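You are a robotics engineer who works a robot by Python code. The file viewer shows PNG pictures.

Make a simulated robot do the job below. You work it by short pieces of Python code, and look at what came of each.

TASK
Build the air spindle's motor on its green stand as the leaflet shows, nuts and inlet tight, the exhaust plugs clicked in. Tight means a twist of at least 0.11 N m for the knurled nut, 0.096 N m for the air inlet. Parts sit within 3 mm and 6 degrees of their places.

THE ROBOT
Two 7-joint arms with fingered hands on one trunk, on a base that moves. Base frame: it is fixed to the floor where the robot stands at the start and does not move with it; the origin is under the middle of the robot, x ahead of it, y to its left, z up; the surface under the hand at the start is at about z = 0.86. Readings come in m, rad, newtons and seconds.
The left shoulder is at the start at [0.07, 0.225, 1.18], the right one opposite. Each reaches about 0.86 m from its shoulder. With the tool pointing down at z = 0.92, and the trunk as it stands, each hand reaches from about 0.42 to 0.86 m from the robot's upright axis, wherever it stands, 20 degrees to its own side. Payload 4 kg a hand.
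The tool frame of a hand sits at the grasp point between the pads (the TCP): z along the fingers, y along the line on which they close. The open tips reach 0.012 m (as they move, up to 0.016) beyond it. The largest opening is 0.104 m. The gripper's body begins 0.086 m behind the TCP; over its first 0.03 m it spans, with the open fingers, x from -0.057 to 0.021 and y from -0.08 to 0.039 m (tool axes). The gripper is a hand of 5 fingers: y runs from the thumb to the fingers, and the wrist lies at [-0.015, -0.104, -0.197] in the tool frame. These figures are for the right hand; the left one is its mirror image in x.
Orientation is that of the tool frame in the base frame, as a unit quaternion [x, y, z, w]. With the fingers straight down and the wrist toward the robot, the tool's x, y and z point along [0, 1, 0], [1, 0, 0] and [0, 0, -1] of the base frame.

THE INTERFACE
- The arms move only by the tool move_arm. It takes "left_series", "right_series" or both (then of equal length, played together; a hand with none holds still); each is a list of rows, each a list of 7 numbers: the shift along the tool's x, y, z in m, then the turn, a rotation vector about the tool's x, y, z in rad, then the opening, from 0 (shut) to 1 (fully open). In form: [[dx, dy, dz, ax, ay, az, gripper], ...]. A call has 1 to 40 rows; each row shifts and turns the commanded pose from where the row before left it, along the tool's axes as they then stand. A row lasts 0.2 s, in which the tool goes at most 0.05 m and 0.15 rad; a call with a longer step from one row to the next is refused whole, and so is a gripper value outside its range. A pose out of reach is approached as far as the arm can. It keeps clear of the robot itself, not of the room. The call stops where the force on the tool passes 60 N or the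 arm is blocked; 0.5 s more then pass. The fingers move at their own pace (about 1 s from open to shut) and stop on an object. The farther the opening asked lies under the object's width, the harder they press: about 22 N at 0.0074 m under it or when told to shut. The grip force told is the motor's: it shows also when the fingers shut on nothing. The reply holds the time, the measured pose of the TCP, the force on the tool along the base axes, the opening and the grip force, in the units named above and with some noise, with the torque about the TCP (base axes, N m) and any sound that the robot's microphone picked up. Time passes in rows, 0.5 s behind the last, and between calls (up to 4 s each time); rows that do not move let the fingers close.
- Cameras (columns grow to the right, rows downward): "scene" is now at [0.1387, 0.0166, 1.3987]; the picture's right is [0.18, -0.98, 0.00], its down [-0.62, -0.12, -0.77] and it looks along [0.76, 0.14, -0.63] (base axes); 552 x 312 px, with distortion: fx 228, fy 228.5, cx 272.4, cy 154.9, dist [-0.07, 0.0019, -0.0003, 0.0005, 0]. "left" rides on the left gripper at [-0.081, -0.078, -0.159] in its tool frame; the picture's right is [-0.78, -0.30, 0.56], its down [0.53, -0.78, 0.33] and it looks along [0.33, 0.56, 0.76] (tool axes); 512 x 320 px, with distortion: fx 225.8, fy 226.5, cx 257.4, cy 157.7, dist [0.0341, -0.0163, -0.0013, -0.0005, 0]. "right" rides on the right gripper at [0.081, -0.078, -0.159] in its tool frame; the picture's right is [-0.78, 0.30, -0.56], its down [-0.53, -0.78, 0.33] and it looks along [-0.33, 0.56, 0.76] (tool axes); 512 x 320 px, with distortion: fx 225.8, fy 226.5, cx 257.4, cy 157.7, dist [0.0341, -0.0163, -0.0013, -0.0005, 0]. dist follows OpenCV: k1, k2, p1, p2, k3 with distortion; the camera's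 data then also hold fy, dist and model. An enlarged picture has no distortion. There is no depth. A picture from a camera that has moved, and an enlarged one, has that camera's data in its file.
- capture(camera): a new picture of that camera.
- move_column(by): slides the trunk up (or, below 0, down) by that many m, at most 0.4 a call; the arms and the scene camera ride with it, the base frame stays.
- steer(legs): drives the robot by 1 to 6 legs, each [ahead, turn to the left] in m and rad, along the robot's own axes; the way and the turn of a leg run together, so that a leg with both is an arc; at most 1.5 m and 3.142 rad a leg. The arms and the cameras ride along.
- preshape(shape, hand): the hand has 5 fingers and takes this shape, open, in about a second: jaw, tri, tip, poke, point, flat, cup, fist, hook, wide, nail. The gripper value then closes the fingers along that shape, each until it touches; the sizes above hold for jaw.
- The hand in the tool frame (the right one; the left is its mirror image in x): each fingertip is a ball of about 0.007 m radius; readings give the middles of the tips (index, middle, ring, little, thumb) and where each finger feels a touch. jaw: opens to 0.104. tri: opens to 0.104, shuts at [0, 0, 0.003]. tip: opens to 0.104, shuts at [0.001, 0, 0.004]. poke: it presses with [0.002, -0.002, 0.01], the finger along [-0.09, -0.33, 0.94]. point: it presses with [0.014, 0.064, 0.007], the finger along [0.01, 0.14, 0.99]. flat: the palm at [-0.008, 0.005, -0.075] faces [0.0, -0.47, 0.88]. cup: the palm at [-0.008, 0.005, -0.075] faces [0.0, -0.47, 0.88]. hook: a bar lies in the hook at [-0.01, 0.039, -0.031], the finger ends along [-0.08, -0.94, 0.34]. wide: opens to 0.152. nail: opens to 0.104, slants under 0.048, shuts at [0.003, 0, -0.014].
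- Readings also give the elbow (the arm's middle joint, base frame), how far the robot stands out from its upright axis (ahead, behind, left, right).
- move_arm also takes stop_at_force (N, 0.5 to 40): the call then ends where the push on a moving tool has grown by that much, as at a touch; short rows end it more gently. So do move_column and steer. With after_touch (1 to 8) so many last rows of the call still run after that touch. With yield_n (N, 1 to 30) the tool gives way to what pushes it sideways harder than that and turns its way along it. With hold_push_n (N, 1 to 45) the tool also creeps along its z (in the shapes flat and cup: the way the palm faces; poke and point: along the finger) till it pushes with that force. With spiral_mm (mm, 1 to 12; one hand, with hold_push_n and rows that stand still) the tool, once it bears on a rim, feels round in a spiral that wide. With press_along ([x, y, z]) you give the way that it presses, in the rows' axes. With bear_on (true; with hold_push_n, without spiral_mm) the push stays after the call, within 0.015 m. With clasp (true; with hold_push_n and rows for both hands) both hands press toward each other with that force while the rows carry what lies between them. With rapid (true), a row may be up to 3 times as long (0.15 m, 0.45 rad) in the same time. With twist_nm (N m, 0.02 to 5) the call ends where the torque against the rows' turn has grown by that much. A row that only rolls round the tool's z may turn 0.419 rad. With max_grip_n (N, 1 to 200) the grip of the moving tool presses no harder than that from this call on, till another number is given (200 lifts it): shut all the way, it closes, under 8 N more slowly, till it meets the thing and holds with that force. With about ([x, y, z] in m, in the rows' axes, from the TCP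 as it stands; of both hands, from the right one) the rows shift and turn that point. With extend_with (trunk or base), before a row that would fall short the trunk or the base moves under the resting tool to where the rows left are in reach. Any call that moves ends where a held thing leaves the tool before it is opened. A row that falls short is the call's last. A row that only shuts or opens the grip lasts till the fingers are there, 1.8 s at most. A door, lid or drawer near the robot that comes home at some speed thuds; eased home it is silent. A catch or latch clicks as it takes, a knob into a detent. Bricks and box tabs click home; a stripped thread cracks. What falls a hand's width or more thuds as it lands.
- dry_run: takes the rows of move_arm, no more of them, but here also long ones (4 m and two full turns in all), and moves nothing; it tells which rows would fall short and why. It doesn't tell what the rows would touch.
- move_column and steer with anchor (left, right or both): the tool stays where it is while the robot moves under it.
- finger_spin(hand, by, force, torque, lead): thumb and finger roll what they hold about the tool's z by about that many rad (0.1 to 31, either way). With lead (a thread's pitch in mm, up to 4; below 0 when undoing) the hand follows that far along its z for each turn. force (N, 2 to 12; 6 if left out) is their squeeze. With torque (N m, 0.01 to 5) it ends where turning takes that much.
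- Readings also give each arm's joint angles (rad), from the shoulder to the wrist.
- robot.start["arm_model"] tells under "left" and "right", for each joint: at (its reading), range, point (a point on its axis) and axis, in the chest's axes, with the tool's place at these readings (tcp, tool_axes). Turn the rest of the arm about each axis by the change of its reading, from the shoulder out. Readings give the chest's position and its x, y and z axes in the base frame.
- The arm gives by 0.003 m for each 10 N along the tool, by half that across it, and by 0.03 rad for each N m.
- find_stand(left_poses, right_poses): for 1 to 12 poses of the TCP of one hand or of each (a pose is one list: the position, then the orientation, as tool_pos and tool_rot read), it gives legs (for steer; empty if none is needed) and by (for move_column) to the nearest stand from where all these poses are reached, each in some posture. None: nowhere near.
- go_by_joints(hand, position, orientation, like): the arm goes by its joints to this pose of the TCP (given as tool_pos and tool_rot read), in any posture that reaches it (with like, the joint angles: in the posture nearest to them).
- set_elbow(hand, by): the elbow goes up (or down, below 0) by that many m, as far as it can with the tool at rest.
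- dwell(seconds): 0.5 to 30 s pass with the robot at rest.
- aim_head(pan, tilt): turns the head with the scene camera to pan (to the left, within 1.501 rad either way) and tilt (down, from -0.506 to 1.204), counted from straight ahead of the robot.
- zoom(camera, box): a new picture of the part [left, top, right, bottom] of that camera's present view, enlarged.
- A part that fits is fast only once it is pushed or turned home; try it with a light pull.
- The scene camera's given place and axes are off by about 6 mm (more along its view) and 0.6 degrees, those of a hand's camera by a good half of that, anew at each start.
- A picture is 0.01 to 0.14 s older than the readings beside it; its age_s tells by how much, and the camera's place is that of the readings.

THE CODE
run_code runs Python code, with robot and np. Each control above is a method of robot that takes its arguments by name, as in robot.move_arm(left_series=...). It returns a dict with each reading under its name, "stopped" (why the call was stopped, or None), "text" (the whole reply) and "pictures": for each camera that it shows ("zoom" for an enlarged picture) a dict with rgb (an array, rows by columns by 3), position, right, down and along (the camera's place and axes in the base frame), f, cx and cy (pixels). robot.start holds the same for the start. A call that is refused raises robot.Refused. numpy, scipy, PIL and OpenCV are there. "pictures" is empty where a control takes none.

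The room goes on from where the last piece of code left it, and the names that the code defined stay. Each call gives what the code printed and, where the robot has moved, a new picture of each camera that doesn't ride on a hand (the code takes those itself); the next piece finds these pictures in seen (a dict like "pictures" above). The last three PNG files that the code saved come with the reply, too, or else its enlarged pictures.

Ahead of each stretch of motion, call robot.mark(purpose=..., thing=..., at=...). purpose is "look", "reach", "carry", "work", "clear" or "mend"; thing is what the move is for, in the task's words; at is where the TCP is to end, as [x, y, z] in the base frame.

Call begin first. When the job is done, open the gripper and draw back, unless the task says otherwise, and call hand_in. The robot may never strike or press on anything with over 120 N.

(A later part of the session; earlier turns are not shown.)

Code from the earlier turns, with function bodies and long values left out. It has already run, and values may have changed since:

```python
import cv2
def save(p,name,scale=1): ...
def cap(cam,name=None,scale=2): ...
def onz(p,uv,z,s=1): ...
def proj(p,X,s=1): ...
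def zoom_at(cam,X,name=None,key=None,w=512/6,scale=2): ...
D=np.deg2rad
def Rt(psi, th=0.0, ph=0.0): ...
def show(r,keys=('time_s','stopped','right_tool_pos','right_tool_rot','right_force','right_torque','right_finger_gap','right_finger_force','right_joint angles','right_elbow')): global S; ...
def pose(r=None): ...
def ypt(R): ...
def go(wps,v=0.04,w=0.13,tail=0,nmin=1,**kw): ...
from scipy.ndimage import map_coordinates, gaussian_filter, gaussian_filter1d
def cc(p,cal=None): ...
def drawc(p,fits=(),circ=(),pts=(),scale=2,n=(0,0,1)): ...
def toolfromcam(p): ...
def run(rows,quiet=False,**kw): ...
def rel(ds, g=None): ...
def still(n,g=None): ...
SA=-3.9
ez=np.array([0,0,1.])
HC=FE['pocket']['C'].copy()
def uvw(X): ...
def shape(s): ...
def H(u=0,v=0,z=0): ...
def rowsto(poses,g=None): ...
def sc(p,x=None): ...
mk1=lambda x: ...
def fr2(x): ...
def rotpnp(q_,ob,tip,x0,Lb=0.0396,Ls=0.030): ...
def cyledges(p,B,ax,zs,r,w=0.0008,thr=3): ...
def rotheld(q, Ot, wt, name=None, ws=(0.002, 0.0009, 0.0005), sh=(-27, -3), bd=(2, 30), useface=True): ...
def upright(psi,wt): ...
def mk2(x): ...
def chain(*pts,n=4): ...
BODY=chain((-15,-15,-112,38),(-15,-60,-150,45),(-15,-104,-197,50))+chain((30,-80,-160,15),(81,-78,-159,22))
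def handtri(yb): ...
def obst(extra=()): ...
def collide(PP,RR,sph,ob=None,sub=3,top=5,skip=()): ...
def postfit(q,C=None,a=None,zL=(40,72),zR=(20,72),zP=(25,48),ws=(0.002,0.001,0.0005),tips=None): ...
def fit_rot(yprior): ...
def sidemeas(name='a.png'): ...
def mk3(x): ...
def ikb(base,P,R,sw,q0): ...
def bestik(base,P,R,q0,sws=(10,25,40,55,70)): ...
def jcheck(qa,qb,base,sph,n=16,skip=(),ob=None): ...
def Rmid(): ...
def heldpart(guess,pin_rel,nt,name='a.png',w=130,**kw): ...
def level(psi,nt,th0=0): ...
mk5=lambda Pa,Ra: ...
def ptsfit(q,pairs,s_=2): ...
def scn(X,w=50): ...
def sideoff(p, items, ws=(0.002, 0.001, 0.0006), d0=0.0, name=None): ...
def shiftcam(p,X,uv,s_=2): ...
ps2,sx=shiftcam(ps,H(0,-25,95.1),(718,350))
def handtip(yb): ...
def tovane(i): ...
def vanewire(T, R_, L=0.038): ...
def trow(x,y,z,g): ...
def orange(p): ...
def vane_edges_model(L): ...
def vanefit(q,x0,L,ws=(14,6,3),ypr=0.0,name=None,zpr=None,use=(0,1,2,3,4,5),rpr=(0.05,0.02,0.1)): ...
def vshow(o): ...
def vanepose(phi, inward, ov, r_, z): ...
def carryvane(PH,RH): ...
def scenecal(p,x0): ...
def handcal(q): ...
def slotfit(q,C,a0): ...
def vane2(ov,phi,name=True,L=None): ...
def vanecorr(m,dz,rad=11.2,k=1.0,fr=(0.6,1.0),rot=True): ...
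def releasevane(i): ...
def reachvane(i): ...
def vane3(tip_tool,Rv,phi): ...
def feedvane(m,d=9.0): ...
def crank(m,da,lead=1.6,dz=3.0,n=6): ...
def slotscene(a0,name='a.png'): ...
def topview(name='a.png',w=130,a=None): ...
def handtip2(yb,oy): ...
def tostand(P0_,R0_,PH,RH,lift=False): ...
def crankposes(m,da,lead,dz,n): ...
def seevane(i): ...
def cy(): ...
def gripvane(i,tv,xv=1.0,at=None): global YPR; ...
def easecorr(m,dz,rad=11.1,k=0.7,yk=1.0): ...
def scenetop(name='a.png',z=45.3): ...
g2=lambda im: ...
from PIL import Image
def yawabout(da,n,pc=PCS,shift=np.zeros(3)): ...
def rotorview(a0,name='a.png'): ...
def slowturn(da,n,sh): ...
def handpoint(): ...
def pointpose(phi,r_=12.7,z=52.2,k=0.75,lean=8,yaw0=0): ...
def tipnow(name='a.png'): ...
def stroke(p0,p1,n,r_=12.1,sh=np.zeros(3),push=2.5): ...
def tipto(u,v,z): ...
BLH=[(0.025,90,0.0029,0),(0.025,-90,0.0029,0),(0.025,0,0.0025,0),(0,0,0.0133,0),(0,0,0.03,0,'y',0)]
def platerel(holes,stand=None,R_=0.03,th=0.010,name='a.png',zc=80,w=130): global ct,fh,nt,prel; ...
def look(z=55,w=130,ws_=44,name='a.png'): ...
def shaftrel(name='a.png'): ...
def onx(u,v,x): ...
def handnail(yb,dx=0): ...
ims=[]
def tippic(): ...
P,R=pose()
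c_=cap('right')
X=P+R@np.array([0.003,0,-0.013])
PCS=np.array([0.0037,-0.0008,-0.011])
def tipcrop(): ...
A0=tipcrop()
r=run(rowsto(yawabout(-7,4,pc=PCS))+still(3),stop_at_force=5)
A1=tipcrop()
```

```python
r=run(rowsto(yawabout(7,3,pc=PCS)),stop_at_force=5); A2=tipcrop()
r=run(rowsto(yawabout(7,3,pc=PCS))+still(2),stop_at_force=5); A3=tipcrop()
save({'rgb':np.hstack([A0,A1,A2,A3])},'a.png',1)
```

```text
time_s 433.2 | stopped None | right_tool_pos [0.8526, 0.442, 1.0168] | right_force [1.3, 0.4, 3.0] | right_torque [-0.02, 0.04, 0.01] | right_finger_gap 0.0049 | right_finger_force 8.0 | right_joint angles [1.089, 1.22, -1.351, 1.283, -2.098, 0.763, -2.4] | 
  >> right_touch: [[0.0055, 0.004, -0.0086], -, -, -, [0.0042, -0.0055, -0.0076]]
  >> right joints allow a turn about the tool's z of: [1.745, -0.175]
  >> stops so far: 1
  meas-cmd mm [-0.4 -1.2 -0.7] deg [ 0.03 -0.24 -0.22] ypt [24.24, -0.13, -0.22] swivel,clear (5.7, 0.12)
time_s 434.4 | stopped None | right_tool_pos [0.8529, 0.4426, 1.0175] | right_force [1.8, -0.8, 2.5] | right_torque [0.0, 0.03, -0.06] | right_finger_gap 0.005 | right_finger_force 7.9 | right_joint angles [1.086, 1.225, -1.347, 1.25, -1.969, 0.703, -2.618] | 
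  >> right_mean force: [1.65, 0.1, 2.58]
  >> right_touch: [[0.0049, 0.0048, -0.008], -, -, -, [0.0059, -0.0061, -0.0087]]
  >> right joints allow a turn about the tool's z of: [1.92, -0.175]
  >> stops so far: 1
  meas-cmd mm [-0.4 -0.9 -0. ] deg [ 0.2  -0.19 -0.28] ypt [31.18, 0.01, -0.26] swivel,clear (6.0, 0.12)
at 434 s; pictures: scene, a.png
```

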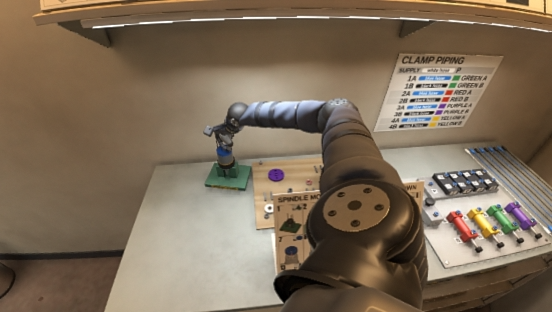

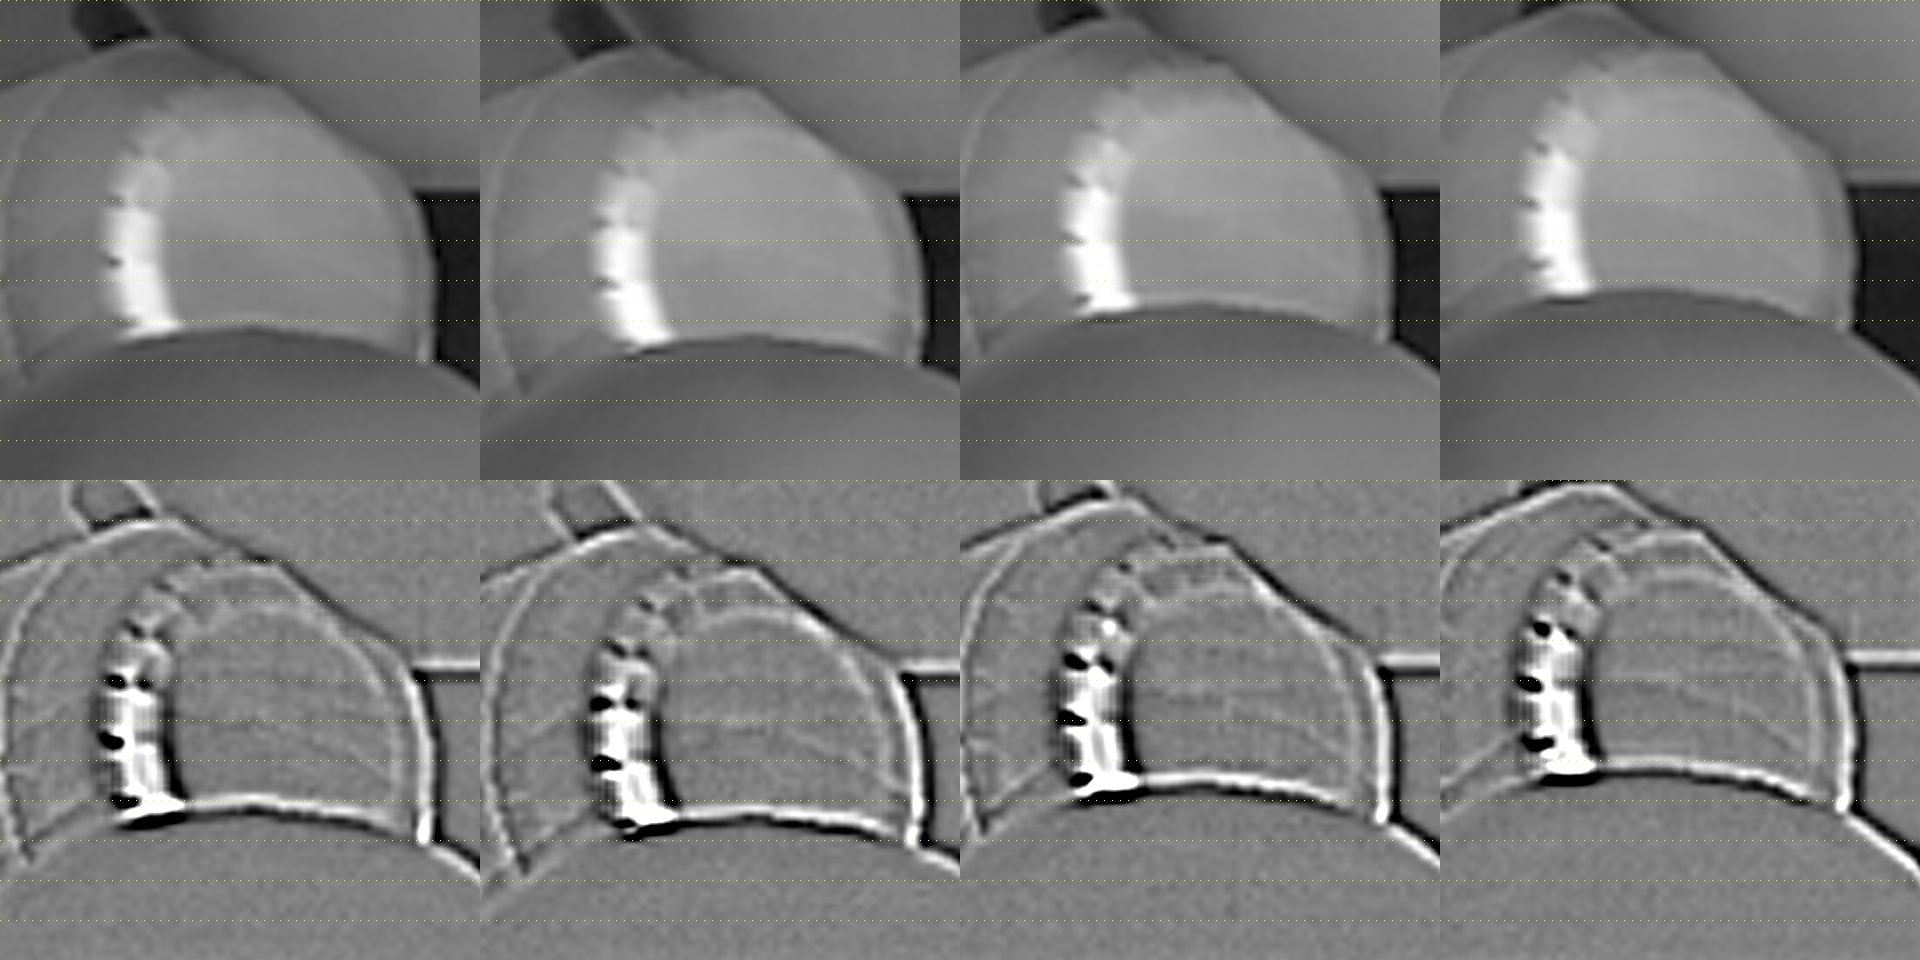

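```python
def handtri(yb):
    return np.array(chain((9,yb,4,7),(9,yb+7.5,-9,8.5),(10,yb+14,-38,10),(10,30,-80,12))+chain((-9,yb,4,7),(-9,yb+7.5,-9,8.5),(-9,yb+14,-38,10),(-9,32,-80,12))
      +chain((-28,30,-78,11),(-27,20,-39,8.5),(-25.5,-4,-40,8.5),(-25,-7,-55,7.5),(-25,-6,-64,7))+chain((-45,25,-72,11),(-42,15,-36,8),(-38,-12,-56,8))
      +chain((0,-yb-1,3,7),(0,-yb-9,-15,9),(3,-yb-18,-45,13),(3,-50,-75,18))+BODY)*1e-3
RS=Rt(SA+48); PS=H(-0.5,0.9,42.5)
print([[(c[0],float(c[1]),c[3]) for c in collide([PS+ez*0.06,PS],[RS,RS],handtri(yb),top=2,skip=('housing','pin'))] for yb in(44,34)])
robot.mark(purpose='mend',thing='cylinder with blue plate (lift off to reach two vanes)',at=[float(x) for x in PS])
r=run(still(1,0.014)+rel([[0,0,z] for z in(0.006,0.016,0.028,0.026)],0.014))
r=shape('tri')
r=go([(PS+ez*0.05,RS,0.078),(PS+ez*0.028,RS,0.076)],tail=1); print(r['right_fingertips'])
t,q,fs=shaftrel()
```

```text
[[('rodR', 4.2, [-25.0, -7.0, -55.0]), ('rodL', 12.6, [10.0, 37.0, -70.0])], [('rodR', 4.2, [-25.0, -7.0, -55.0]), ('rodL', 7.6, [9.0, 34.0, 4.0])]]
time_s 436.6 | stopped None | right_tool_pos [0.8524, 0.4448, 1.0938] | right_force [0.1, -0.1, 0.5] | right_torque [-0.02, -0.03, 0.03] | right_finger_gap 0.0145 | right_finger_force 0.1 | right_joint angles [1.201, 1.281, -1.283, 1.337, -1.943, 0.887, -2.655] | 
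  >> right joints allow a turn about the tool's z of: [1.92, -0.175]
  >> stops so far: 1
  meas-cmd mm [-0.9  1.3  0.3] deg [ 0.2  -0.19 -0.28] ypt [31.18, 0.01, -0.26] swivel,clear (-0.5, 0.14)
time_s 437.5 | stopped None | right_tool_pos [0.8523, 0.4449, 1.0933] | right_force [0.1, -0.7, -0.9] | right_finger_gap 0.0959 | 
  >> stops so far: 1
[[0.0066, 0.0559, 0.0035], [-0.0098, 0.0564, 0.0033], [-0.0248, -0.0063, -0.0564], [-0.0361, -0.0079, -0.0619], [0.0014, -0.0568, 0.0019]]
time_s 438.9 | stopped None | right_tool_pos [0.8487, 0.4467, 1.0331] | right_force [0.0, -0.2, -0.2] | right_torque [0.03, 0.01, 0.0] | right_finger_gap 0.0768 | right_finger_force 0.1 | right_joint angles [1.098, 1.239, -1.318, 1.293, -1.997, 0.756, -2.581] | 
  >> right joints allow a turn about the tool's z of: [1.92, -0.175]
  >> stops so far: 1
  meas-cmd mm [-1.6  1.6 -1.4] deg [ 0.1  -0.06 -0.03] ypt [30.41, 0.06, -0.1] swivel,clear (4.2, 0.123)
[[0.009, 0.0451, 0.0044], [-0.0092, 0.0449, 0.0041], [-0.0248, -0.0063, -0.0564], [-0.0361, -0.0079, -0.0619], [0.0004, -0.0443, 0.003]]
axis at 65.5 in tool [-1.6   1.85  3.55] [30, 21, 42, 96, 54] [-1.9   0.33 -0.34]
at 439 s; pictures: scene, a.png
```

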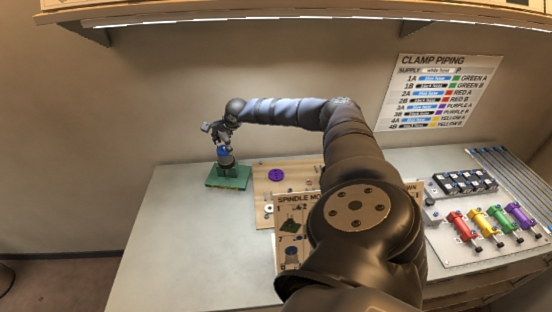

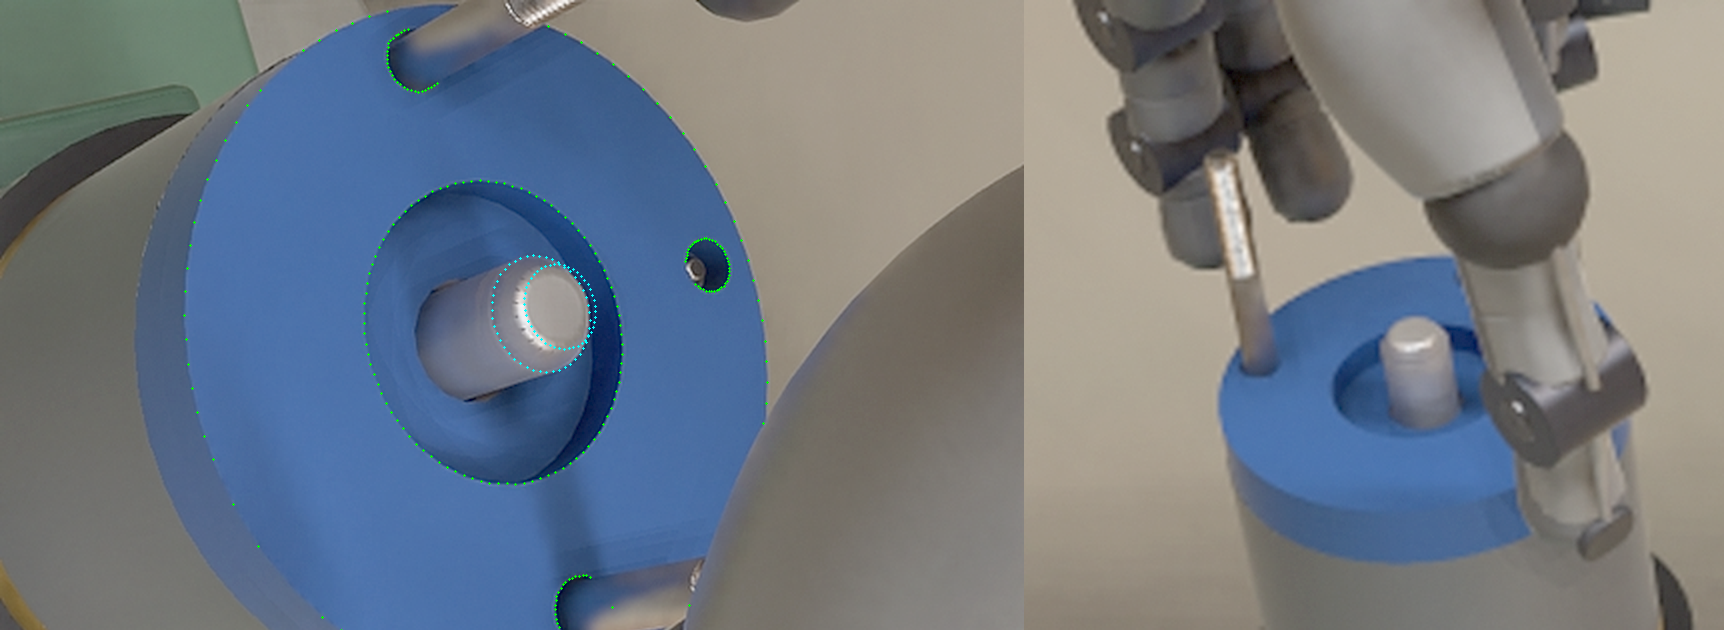

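```python
r=run([trow(-0.8,0.5,7,76),trow(-0.6,0.5,9,74),trow(0,0,7,72),trow(0,0,4.3,70)],stop_at_force=4)
t,q,fs=shaftrel('b.png')
r=run(still(1,0.0)+still(2,0.0),max_grip_n=16); print(r['right_fingertips'])
t,q,fs=shaftrel()
```

```text
time_s 440.3 | stopped None | right_tool_pos [0.8515, 0.4434, 1.0053] | right_force [-0.6, -0.5, 0.9] | right_torque [0.0, -0.02, -0.01] | right_finger_gap 0.0713 | right_finger_force 0.0 | right_joint angles [1.052, 1.21, -1.33, 1.239, -1.998, 0.693, -2.585] | 
  >> right joints allow a turn about the tool's z of: [1.745, -0.175]
  >> stops so far: 1
  meas-cmd mm [ 0.2 -1.6 -1.4] deg [-0.03  0.02  0.08] ypt [30.51, -0.0, -0.0] swivel,clear (6.1, 0.114)
axis at 65.5 in tool [  1.99   0.16 -24.54] [21, 0, 45, 96, 38] [-1.4   0.62  0.32]
time_s 442.2 | stopped None | right_tool_pos [0.8518, 0.4431, 1.0056] | right_force [0.1, 0.3, 0.5] | right_torque [0.0, -0.01, 0.02] | right_finger_gap 0.0504 | right_finger_force 16.1 | right_joint angles [1.052, 1.21, -1.33, 1.237, -1.998, 0.691, -2.585] | 
  >> right_mean force: [0.22, -0.02, 0.05]
  >> right_touch: [[0.0078, 0.0295, 0.0044], [-0.0071, 0.0276, 0.0038], -, -, [0.0008, -0.0303, 0.0026]]
  >> right joints allow a turn about the tool's z of: [1.745, -0.175]
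  >> stops so far: 1
  meas-cmd mm [ 0.5 -1.9 -1.1] deg [ 0.16 -0.09 -0.02] ypt [30.41, 0.11, -0.2] swivel,clear (6.1, 0.114)
[[0.0086, 0.0329, 0.0044], [-0.0088, 0.0322, 0.0036], [-0.0252, -0.0058, -0.0628], [-0.0365, -0.0068, -0.0678], [0.0004, -0.0355, 0.0031]]
axis at 65.5 in tool [  2.4    0.11 -24.27] [22, 2, 45, 96, 39] [-1.39  0.63  0.26]
at 442 s; pictures: scene, b.png, a.png
```

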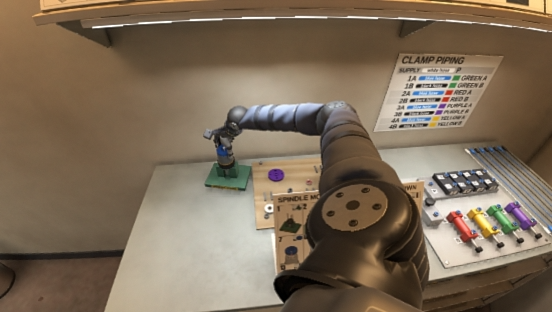

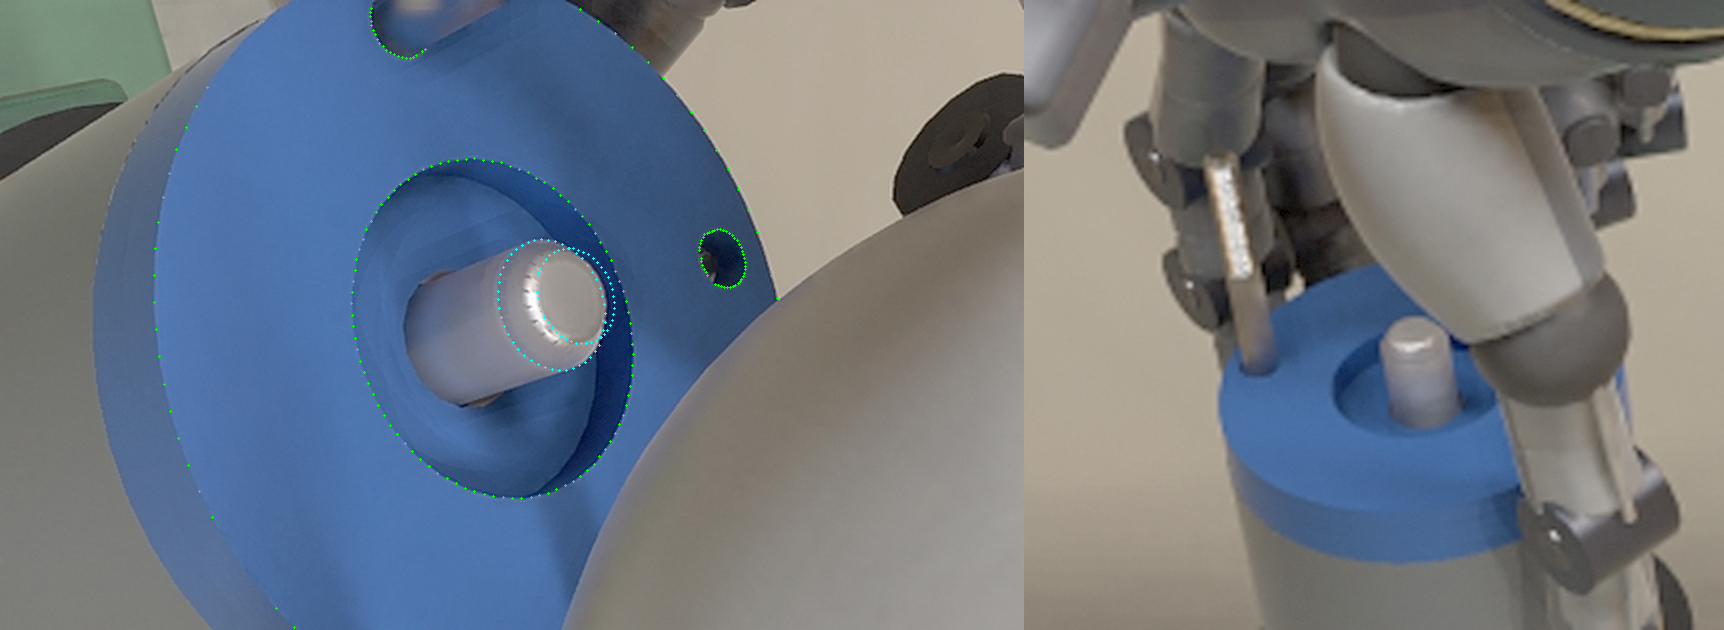

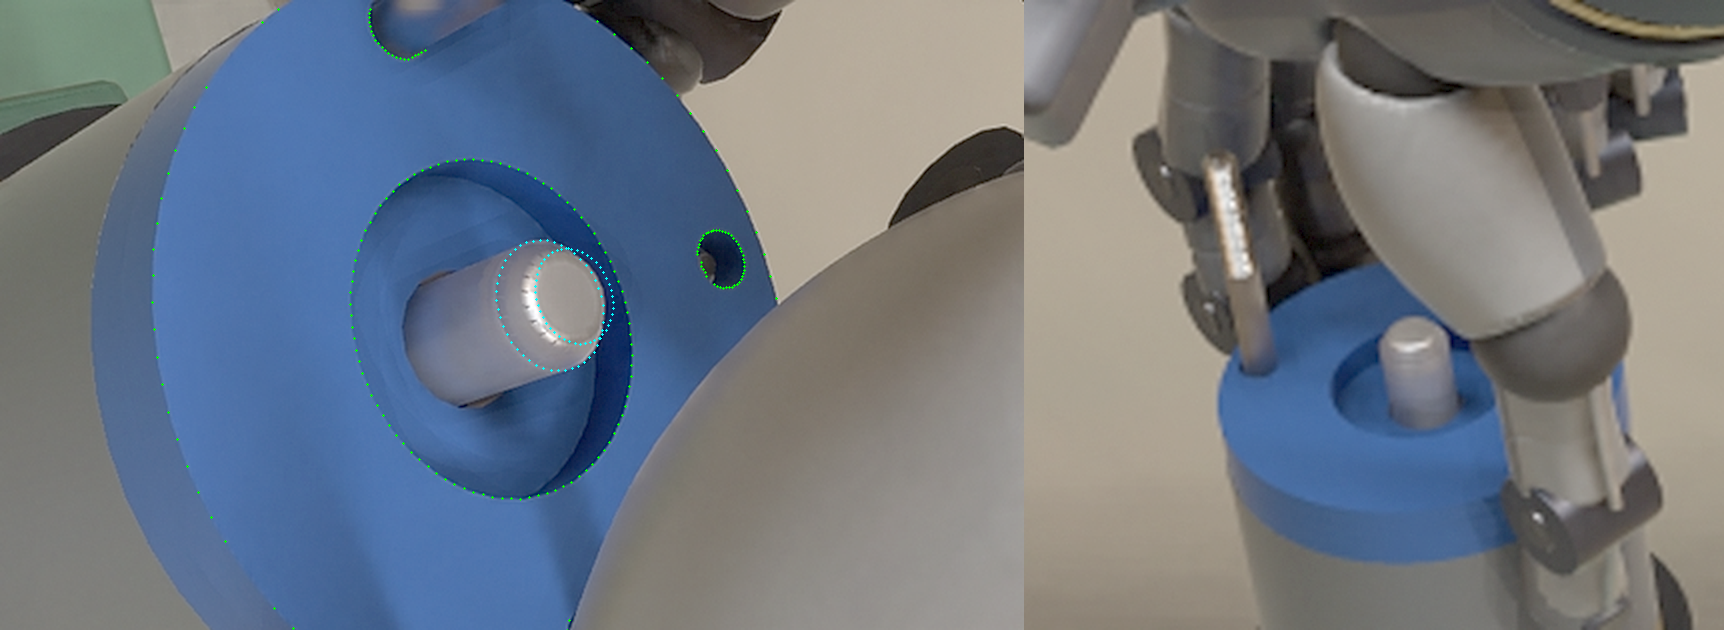

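```python
r=run(rel([[0,0,z*1e-3] for z in(1,2,3,4,4,4,4,2)],0.0)+still(2),stop_at_force=10)
ps=sc(scn(H(0,0,25),28),sx); save({'rgb':g2(drawc(ps))},'a.png')
q=zoom_at('right',H(-15,0,20),w=130); save({'rgb':g2(drawc(q))},'b.png')
```

```text
time_s 444.4 | stopped None | right_tool_pos [0.8532, 0.4421, 1.0271] | right_force [1.6, -3.3, -5.8] | right_torque [-0.03, -0.02, -0.06] | right_finger_gap 0.0435 | right_finger_force 16.0 | right_joint angles [1.086, 1.232, -1.314, 1.274, -1.991, 0.747, -2.594] | 
  >> right_mean force: [1.32, -2.06, -6.56]
  >> right_touch: [[0.0086, 0.0278, 0.0032], [-0.0055, 0.0273, 0.0106], -, -, [0.0, -0.0305, 0.0036]]
  >> right joints allow a turn about the tool's z of: [1.92, -0.175]
  >> stops so far: 1
  meas-cmd mm [ 1.9 -2.9 -3.6] deg [ 0.02  0.12 -0.02] ypt [30.41, 0.1, 0.06] swivel,clear (4.4, 0.121)
at 444 s; pictures: scene, a.png, b.png
```

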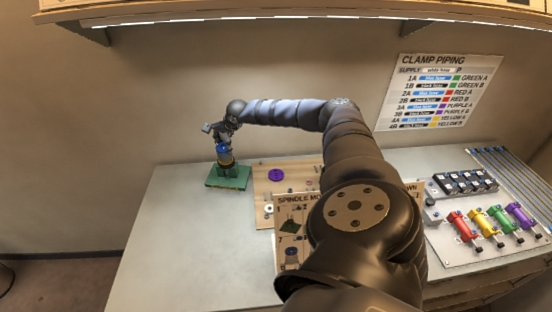

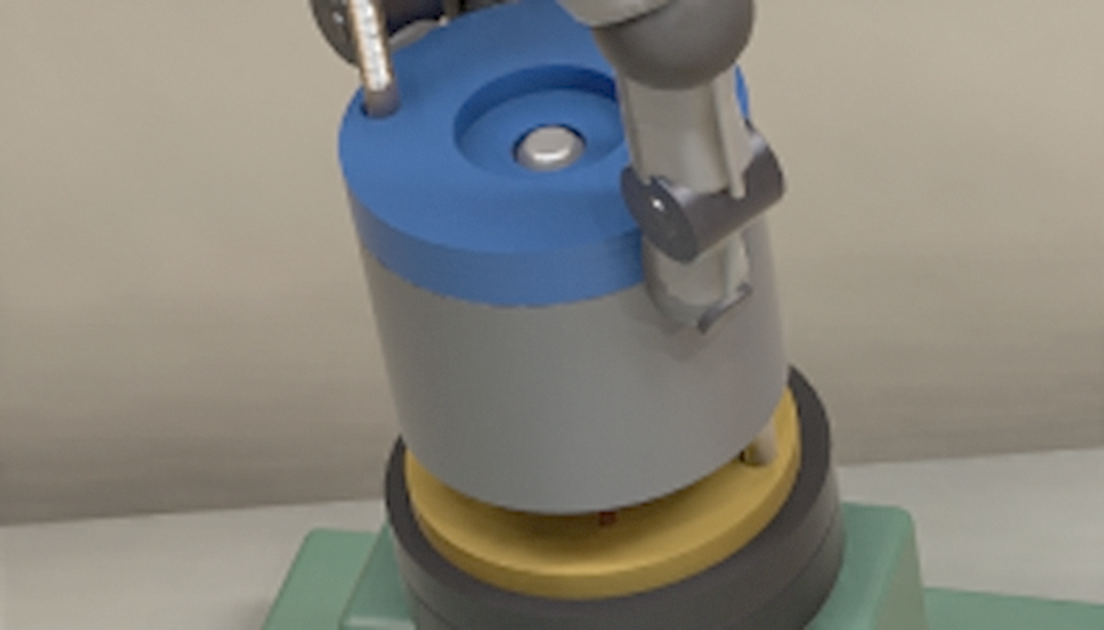

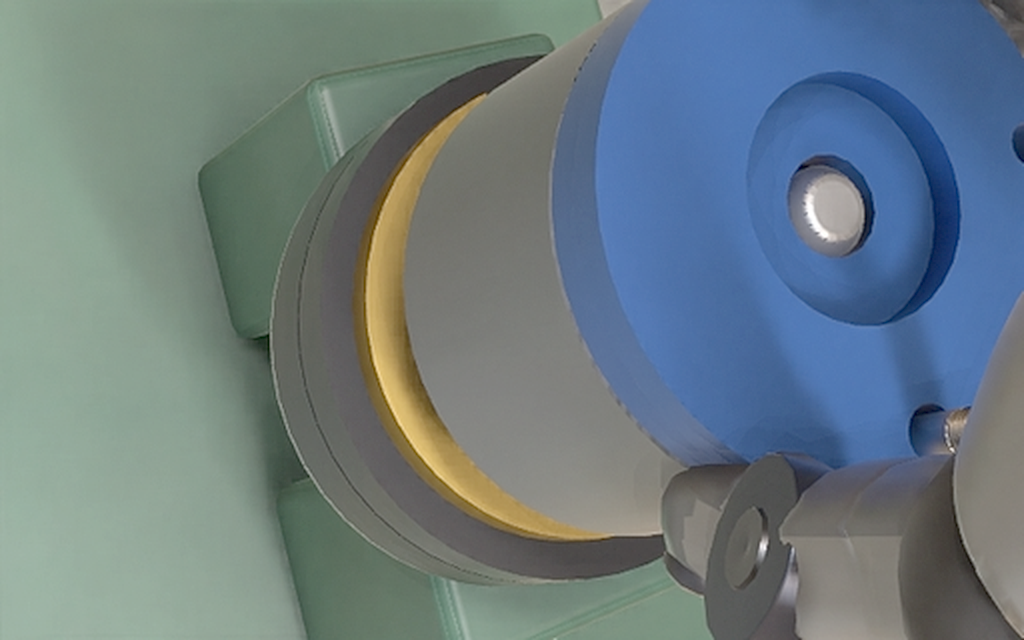

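```python
print(S['right_fingertips'])
p=scn(H(0,0,25),28); 
for z in(5.3,):
    for uv in((600,525),(615,525)):
        X=onz(ps,(uv[0]-0.5)/2,(uv[1]-0.5)/2,HC[2]+z*1e-3) if False else None
save({'rgb':g2(drawc(ps,circ=[(H(0,0,5.3),0.03),(H(0,0,5.3),0.0147),(H(-2.3,0,5.3),0.0179)],pts=[H(19.7*np.cos(D(a)),19.7*np.sin(D(a)),5.3) for a in range(150,260,10)],scale=3))[450:940,400:1400]},'a.png',1)
```

```text
[[0.0086, 0.0299, 0.0036], [-0.0094, 0.0283, 0.0042], [-0.0261, -0.0038, -0.0665], [-0.0359, -0.0059, -0.0692], [-0.0016, -0.0305, 0.0031]]
at 444 s; pictures: a.png
```

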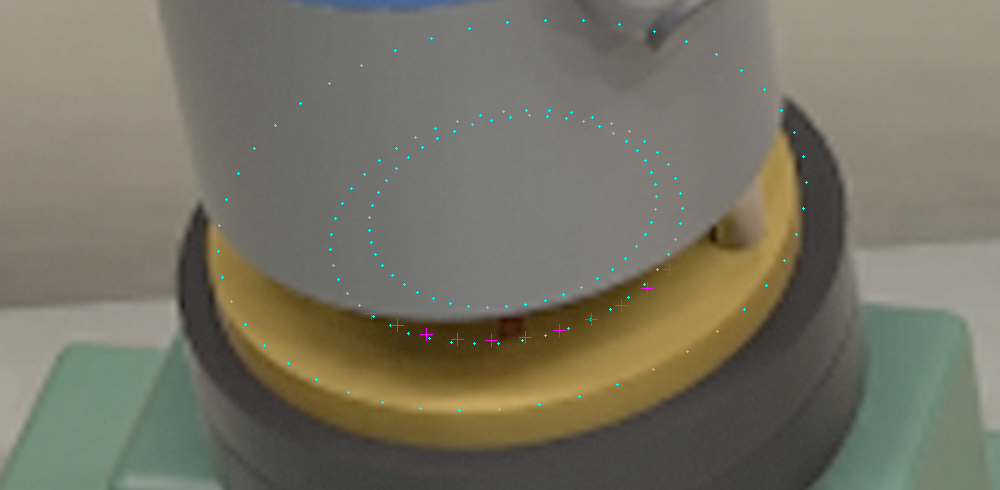

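```python
r=run(rel([[0,0,-z*1e-3] for z in(3,4,4,3,2,1.5,1.5,1.5)],0.0),stop_at_force=6); print(r['right_fingertips'])
ps=sc(scn(H(0,0,35),34),sx); save({'rgb':g2(drawc(ps))},'a.png')
```

```text
time_s 446.9 | stopped stopped in row 8 (right hand): the force on the tool changed by as much as was asked; the commanded pose now lies on the row's line, as far along as the tool got | right_tool_pos [0.8529, 0.4429, 1.0139] | right_force [-1.0, -2.2, 0.5] | right_torque [-0.03, 0.04, -0.04] | right_finger_gap 0.0429 | right_finger_force 16.0 | right_joint angles [1.058, 1.218, -1.318, 1.248, -1.998, 0.705, -2.59] | 
  >> right_touch: [[0.0092, 0.028, 0.0038], [-0.0052, 0.0272, 0.0098], -, -, [0.0002, -0.0298, 0.0033]]
  >> right joints allow a turn about the tool's z of: [1.745, -0.175]
  >> stops so far: 1
  >> stopped in row 8 (right hand): the force on the tool changed by as much as was asked; the commanded pose now lies on the row's line, as far along as the tool got
  meas-cmd mm [-0.3  0.8  7.3] deg [ 0.14 -0.21 -0.  ] ypt [30.41, 0.11, -0.2] swivel,clear (5.4, 0.117)
[[0.0086, 0.0299, 0.0036], [-0.0094, 0.0283, 0.0042], [-0.0261, -0.0038, -0.0665], [-0.0359, -0.0059, -0.0692], [-0.0008, -0.0323, 0.0028]]
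at 447 s; pictures: scene, a.png
```

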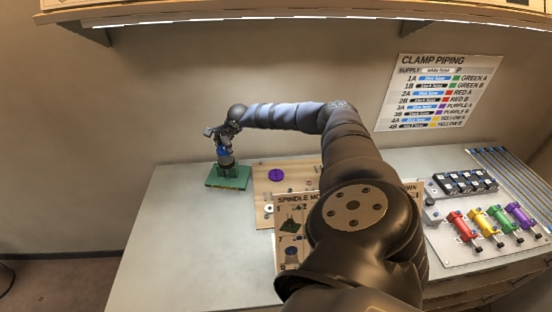

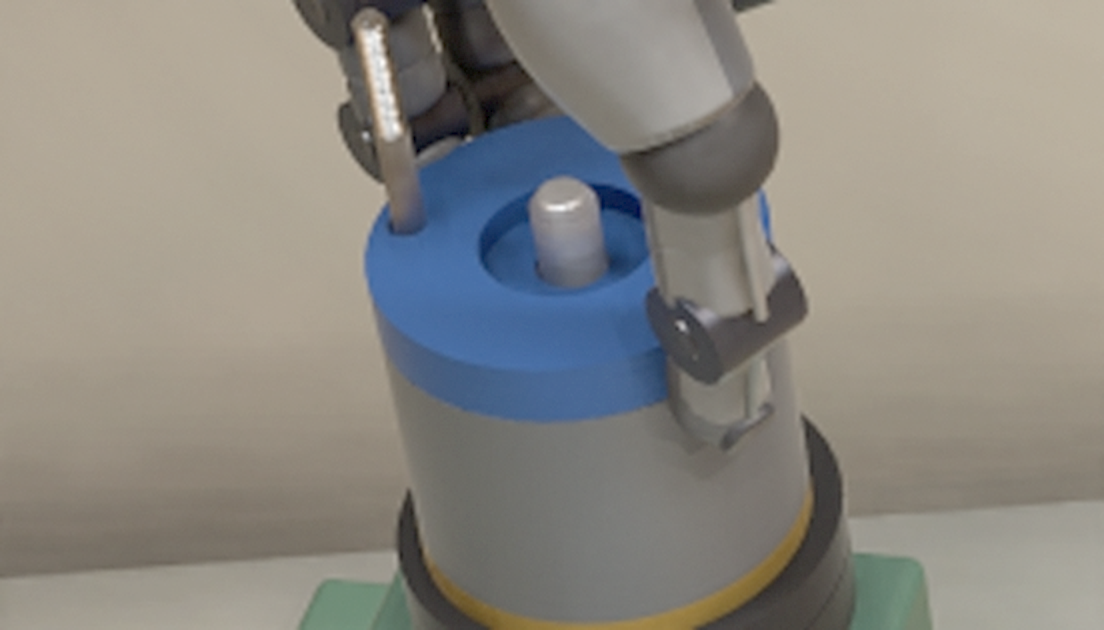

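```python
zt=pose()[0][2]-HC[2]; dz=zt-0.0355
r=run(still(1,0.068)+rel([[0,0,-dz*0.5],[0,0,-dz*0.5]],0.068),stop_at_force=5)
r=run(still(1,0.0)+still(2,0.0),max_grip_n=28); print(r['right_fingertips'])
BLP=[BLH[2],BLH[3],BLH[4]]
ct=np.array([0.001,0,-0.020]); nt=np.array([0,0,-1.]); prel=SA-ypt(pose()[1])[0]
fh,ct,nt,prel,q=heldpart(ct,prel,nt,holes=BLP,w=130,name=None); c0=ct.copy()
r=run(rel([[0,0,z*1e-3] for z in(1,2,3,3,3)],0.0)+still(3),stop_at_force=12); print(r['right_fingertips'])
fh,ct,nt,prel,q=heldpart(ct,prel,nt,holes=BLP,w=130,name=None); print((ct-c0)*1e3)
ps=sc(scn(H(0,0,35),34),sx); save({'rgb':g2(drawc(ps))},'a.png')
```

```text
time_s 449.0 | stopped None | right_tool_pos [0.8525, 0.4429, 0.9974] | right_force [-0.6, 0.2, 0.6] | right_torque [-0.05, 0.01, -0.01] | right_finger_gap 0.0689 | right_finger_force 0.0 | right_joint angles [1.037, 1.199, -1.325, 1.222, -2.002, 0.682, -2.587] | 
  >> right joints allow a turn about the tool's z of: [1.745, -0.175]
  >> stops so far: 1
  meas-cmd mm [-0.7  0.8 -2.1] deg [-0.16 -0.04  0.  ] ypt [30.41, -0.06, 0.1] swivel,clear (6.3, 0.112)
time_s 450.8 | stopped None | right_tool_pos [0.8526, 0.443, 0.9972] | right_force [-0.8, -0.2, -0.2] | right_torque [0.01, 0.01, 0.01] | right_finger_gap 0.0472 | right_finger_force 22.1 | right_joint angles [1.037, 1.197, -1.325, 1.222, -2.0, 0.682, -2.587] | 
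  >> right_mean force: [-0.3, -0.24, 0.02]
  >> right_touch: [[0.0082, 0.0286, 0.0034], [-0.0078, 0.0276, 0.0044], -, -, [0.001, -0.0298, 0.0032]]
  >> right joints allow a turn about the tool's z of: [1.745, -0.175]
  >> stops so far: 1
  meas-cmd mm [-0.6  0.9 -2.3] deg [-0.16 -0.04 -0.16] ypt [30.25, -0.06, 0.1] swivel,clear (6.3, 0.112)
[[0.0089, 0.0324, 0.0044], [-0.0089, 0.0315, 0.0043], [-0.0241, -0.0074, -0.0628], [-0.0361, -0.0064, -0.0679], [-0.001, -0.0336, 0.0034]]
centre in tool mm [  2.39   0.78 -22.02] n in tool [-0.0004 -0.0022 -1.    ] n world [-0.     -0.0008  1.    ] pin rel -47.83 [48, 96, 56]
time_s 452.6 | stopped None | right_tool_pos [0.8511, 0.442, 1.0076] | right_force [1.2, -2.5, -5.0] | right_torque [-0.04, -0.04, -0.09] | right_finger_gap 0.0399 | right_finger_force 21.2 | right_joint angles [1.051, 1.211, -1.318, 1.241, -2.004, 0.707, -2.583] | 
  >> right_mean force: [1.05, -2.55, -5.55]
  >> right_touch: [[0.009, 0.029, 0.0038], [-0.0054, 0.0271, 0.0095], -, -, [-0.0004, -0.0303, 0.0033]]
  >> right joints allow a turn about the tool's z of: [1.745, -0.175]
  >> stops so far: 1
  meas-cmd mm [-2.1 -0.1 -3.9] deg [-0.16 -0.04 -0.16] ypt [30.25, -0.06, 0.1] swivel,clear (5.6, 0.115)
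[[0.0092, 0.0292, 0.0033], [-0.0085, 0.0278, 0.0036], [-0.0243, -0.0044, -0.0655], [-0.0356, -0.0051, -0.071], [-0.0017, -0.0309, 0.0026]]
centre in tool mm [  0.89   1.62 -20.  ] n in tool [-0.0208  0.0393 -0.999 ] n world [0.0451 0.0047 0.999 ] pin rel -49.84 [6, 9, 9]
[-1.4938  0.8452  2.017 ]
at 453 s; pictures: scene, a.png
```

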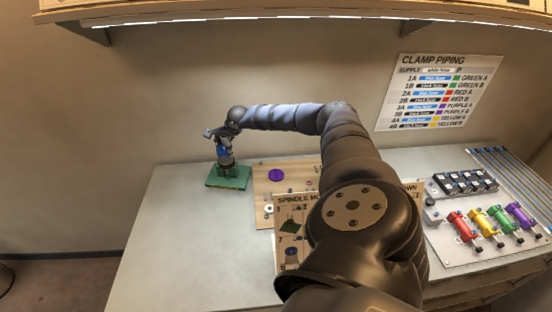

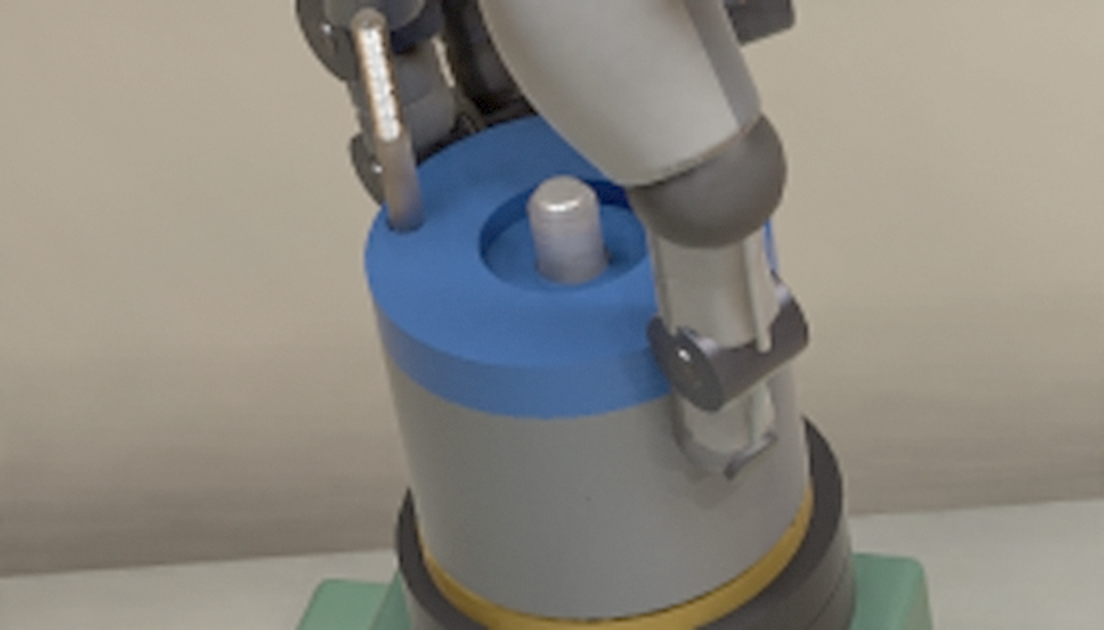

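```python
ct=np.array([0.0015,0.0005,-0.0122]); nt=np.array([0,0,-1.]); prel=SA-ypt(pose()[1])[0]
fh,ct,nt,prel,q=heldpart(ct,prel,nt,holes=BLP,w=130,name=None); c0=ct.copy()
r=run(rel([[0,0,z*1e-3] for z in(2,2.5,2.5)],0.0)+still(3),stop_at_force=12); print(r['right_fingertips'])
fh,ct,nt,prel,q=heldpart(ct+[0,0,0.001],prel,nt,holes=BLP,w=130,name='b.png',ws=(0.004,0.002,0.001,0.0006)); print((ct-c0)*1e3, uvw(fh['C']-HC)*1e3)
ps=sc(scn(H(0,0,35),34),sx); save({'rgb':g2(drawc(ps))},'a.png')
```

```text
centre in tool mm [  3.85   0.03 -14.18] n in tool [-0.002  -0.0006 -1.    ] n world [0.0012 0.0009 1.    ] pin rel -47.36 [48, 96, 52]
time_s 454.0 | stopped None | right_tool_pos [0.8533, 0.443, 1.0111] | right_force [2.0, -2.5, -6.1] | right_torque [-0.02, -0.02, -0.09] | right_finger_gap 0.0393 | right_finger_force 21.9 | right_joint angles [1.059, 1.218, -1.314, 1.25, -1.998, 0.721, -2.588] | 
  >> right_mean force: [1.95, -2.46, -6.31]
  >> right_touch: [[0.0092, 0.0287, 0.0042], [-0.0061, 0.0266, 0.0096], -, -, [-0.0009, -0.031, 0.0028]]
  >> right joints allow a turn about the tool's z of: [1.745, -0.175]
  >> stops so far: 1
  meas-cmd mm [ 0.1  0.9 -3.5] deg [-0.26  0.01 -0.16] ypt [30.25, -0.11, 0.2] swivel,clear (5.2, 0.117)
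[[0.0092, 0.0292, 0.0033], [-0.0094, 0.0274, 0.0054], [-0.0243, -0.0044, -0.0655], [-0.0356, -0.0051, -0.071], [-0.0017, -0.0309, 0.0026]]
centre in tool mm [ 4.06  0.37 -9.75] n in tool [-0.0015 -0.0036 -1.    ] n world [ 0.0004 -0.0017  1.    ] pin rel -47.63 [48, 96, 53]
[0.2158 0.3391 4.4336] [-1.6429  1.0152 57.8977]
at 454 s; pictures: scene, b.png, a.png
```

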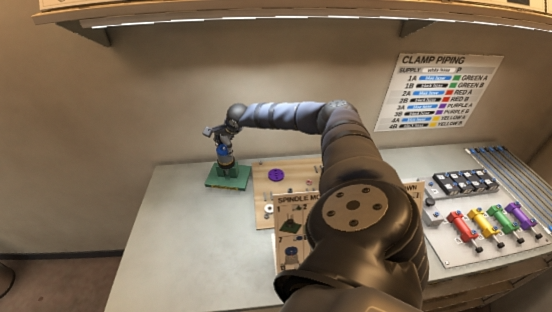

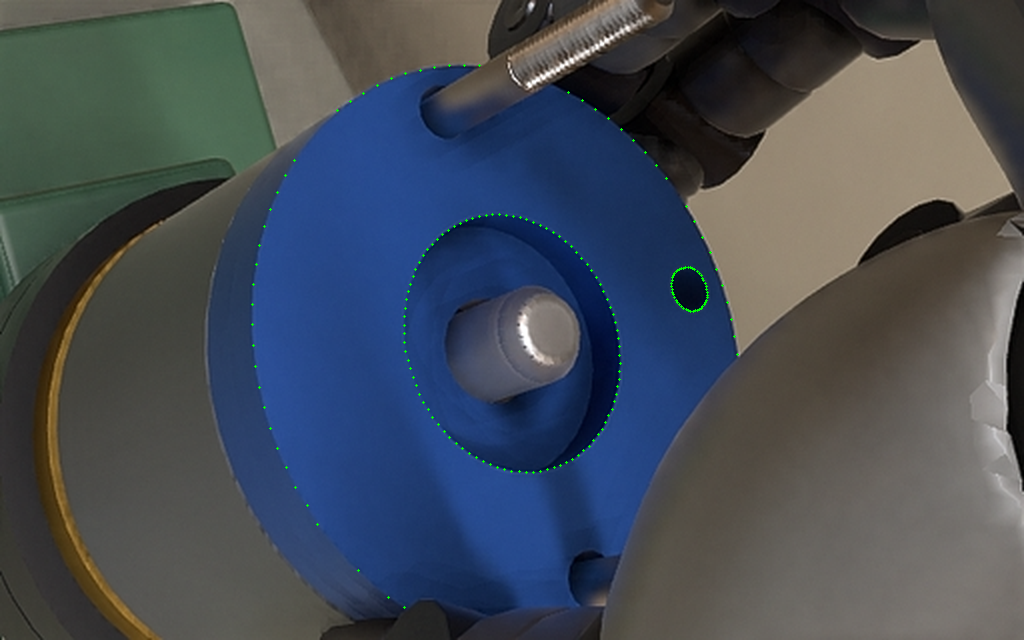

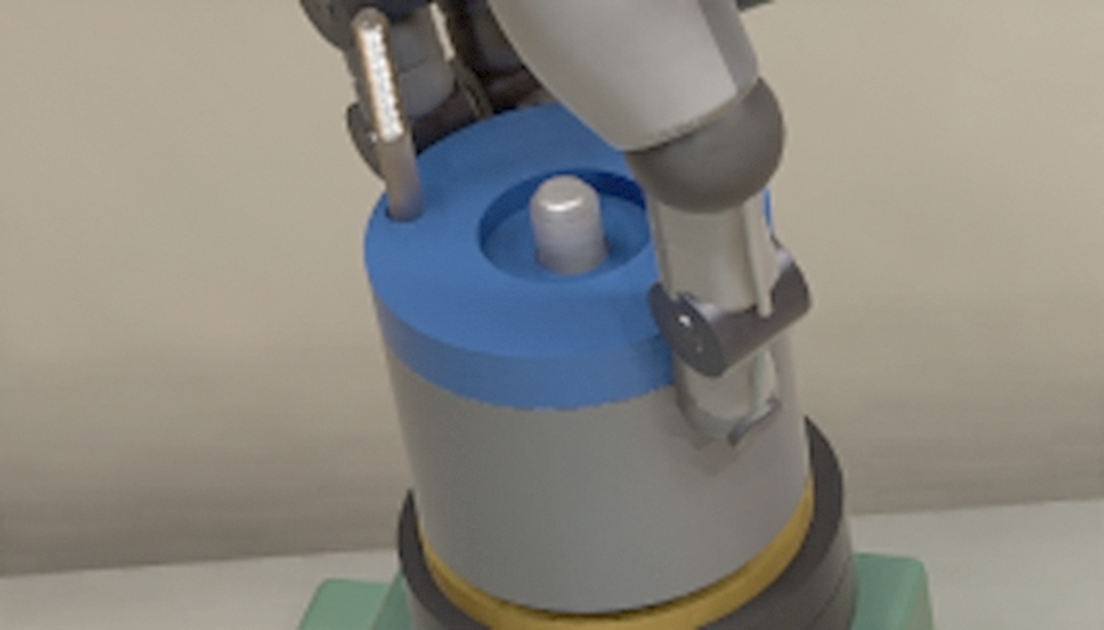

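```python
r=run(rel([[0,0,-0.002],[0,0,-0.002],[0,0,-0.0015]],0.0)+still(1,0.066))
r=run([trow(1.2,0,4,68),trow(0.6,0,5,68)],stop_at_force=5)
t,q,fs=shaftrel()
```

```text
time_s 456.1 | stopped None | right_tool_pos [0.8508, 0.4441, 1.0104] | right_force [-0.6, 1.2, 0.5] | right_torque [-0.01, -0.03, -0.04] | right_finger_gap 0.0664 | right_finger_force 0.2 | right_joint angles [1.054, 1.215, -1.314, 1.246, -1.998, 0.712, -2.59] | 
  >> right joints allow a turn about the tool's z of: [1.745, -0.175]
  >> stops so far: 1
  meas-cmd mm [-2.4  2.   1.3] deg [-0.    0.   -0.16] ypt [30.25, 0.1, 0.06] swivel,clear (5.3, 0.116)
time_s 456.8 | stopped None | right_tool_pos [0.8503, 0.4447, 1.0027] | right_force [-0.1, 0.4, 0.7] | right_torque [0.02, 0.01, -0.05] | right_finger_gap 0.0674 | right_finger_force 0.1 | right_joint angles [1.04, 1.204, -1.319, 1.241, -2.011, 0.696, -2.574] | 
  >> right joints allow a turn about the tool's z of: [1.745, -0.175]
  >> stops so far: 1
  meas-cmd mm [-2.   1.   2.6] deg [-0.    0.   -0.26] ypt [30.16, 0.1, 0.06] swivel,clear (5.9, 0.113)
axis at 65.5 in tool [ -0.3    1.94 -27.7 ] [20, 0, 48, 96, 34] [ 0.22 -0.52  1.5 ]
at 457 s; pictures: scene, a.png
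```

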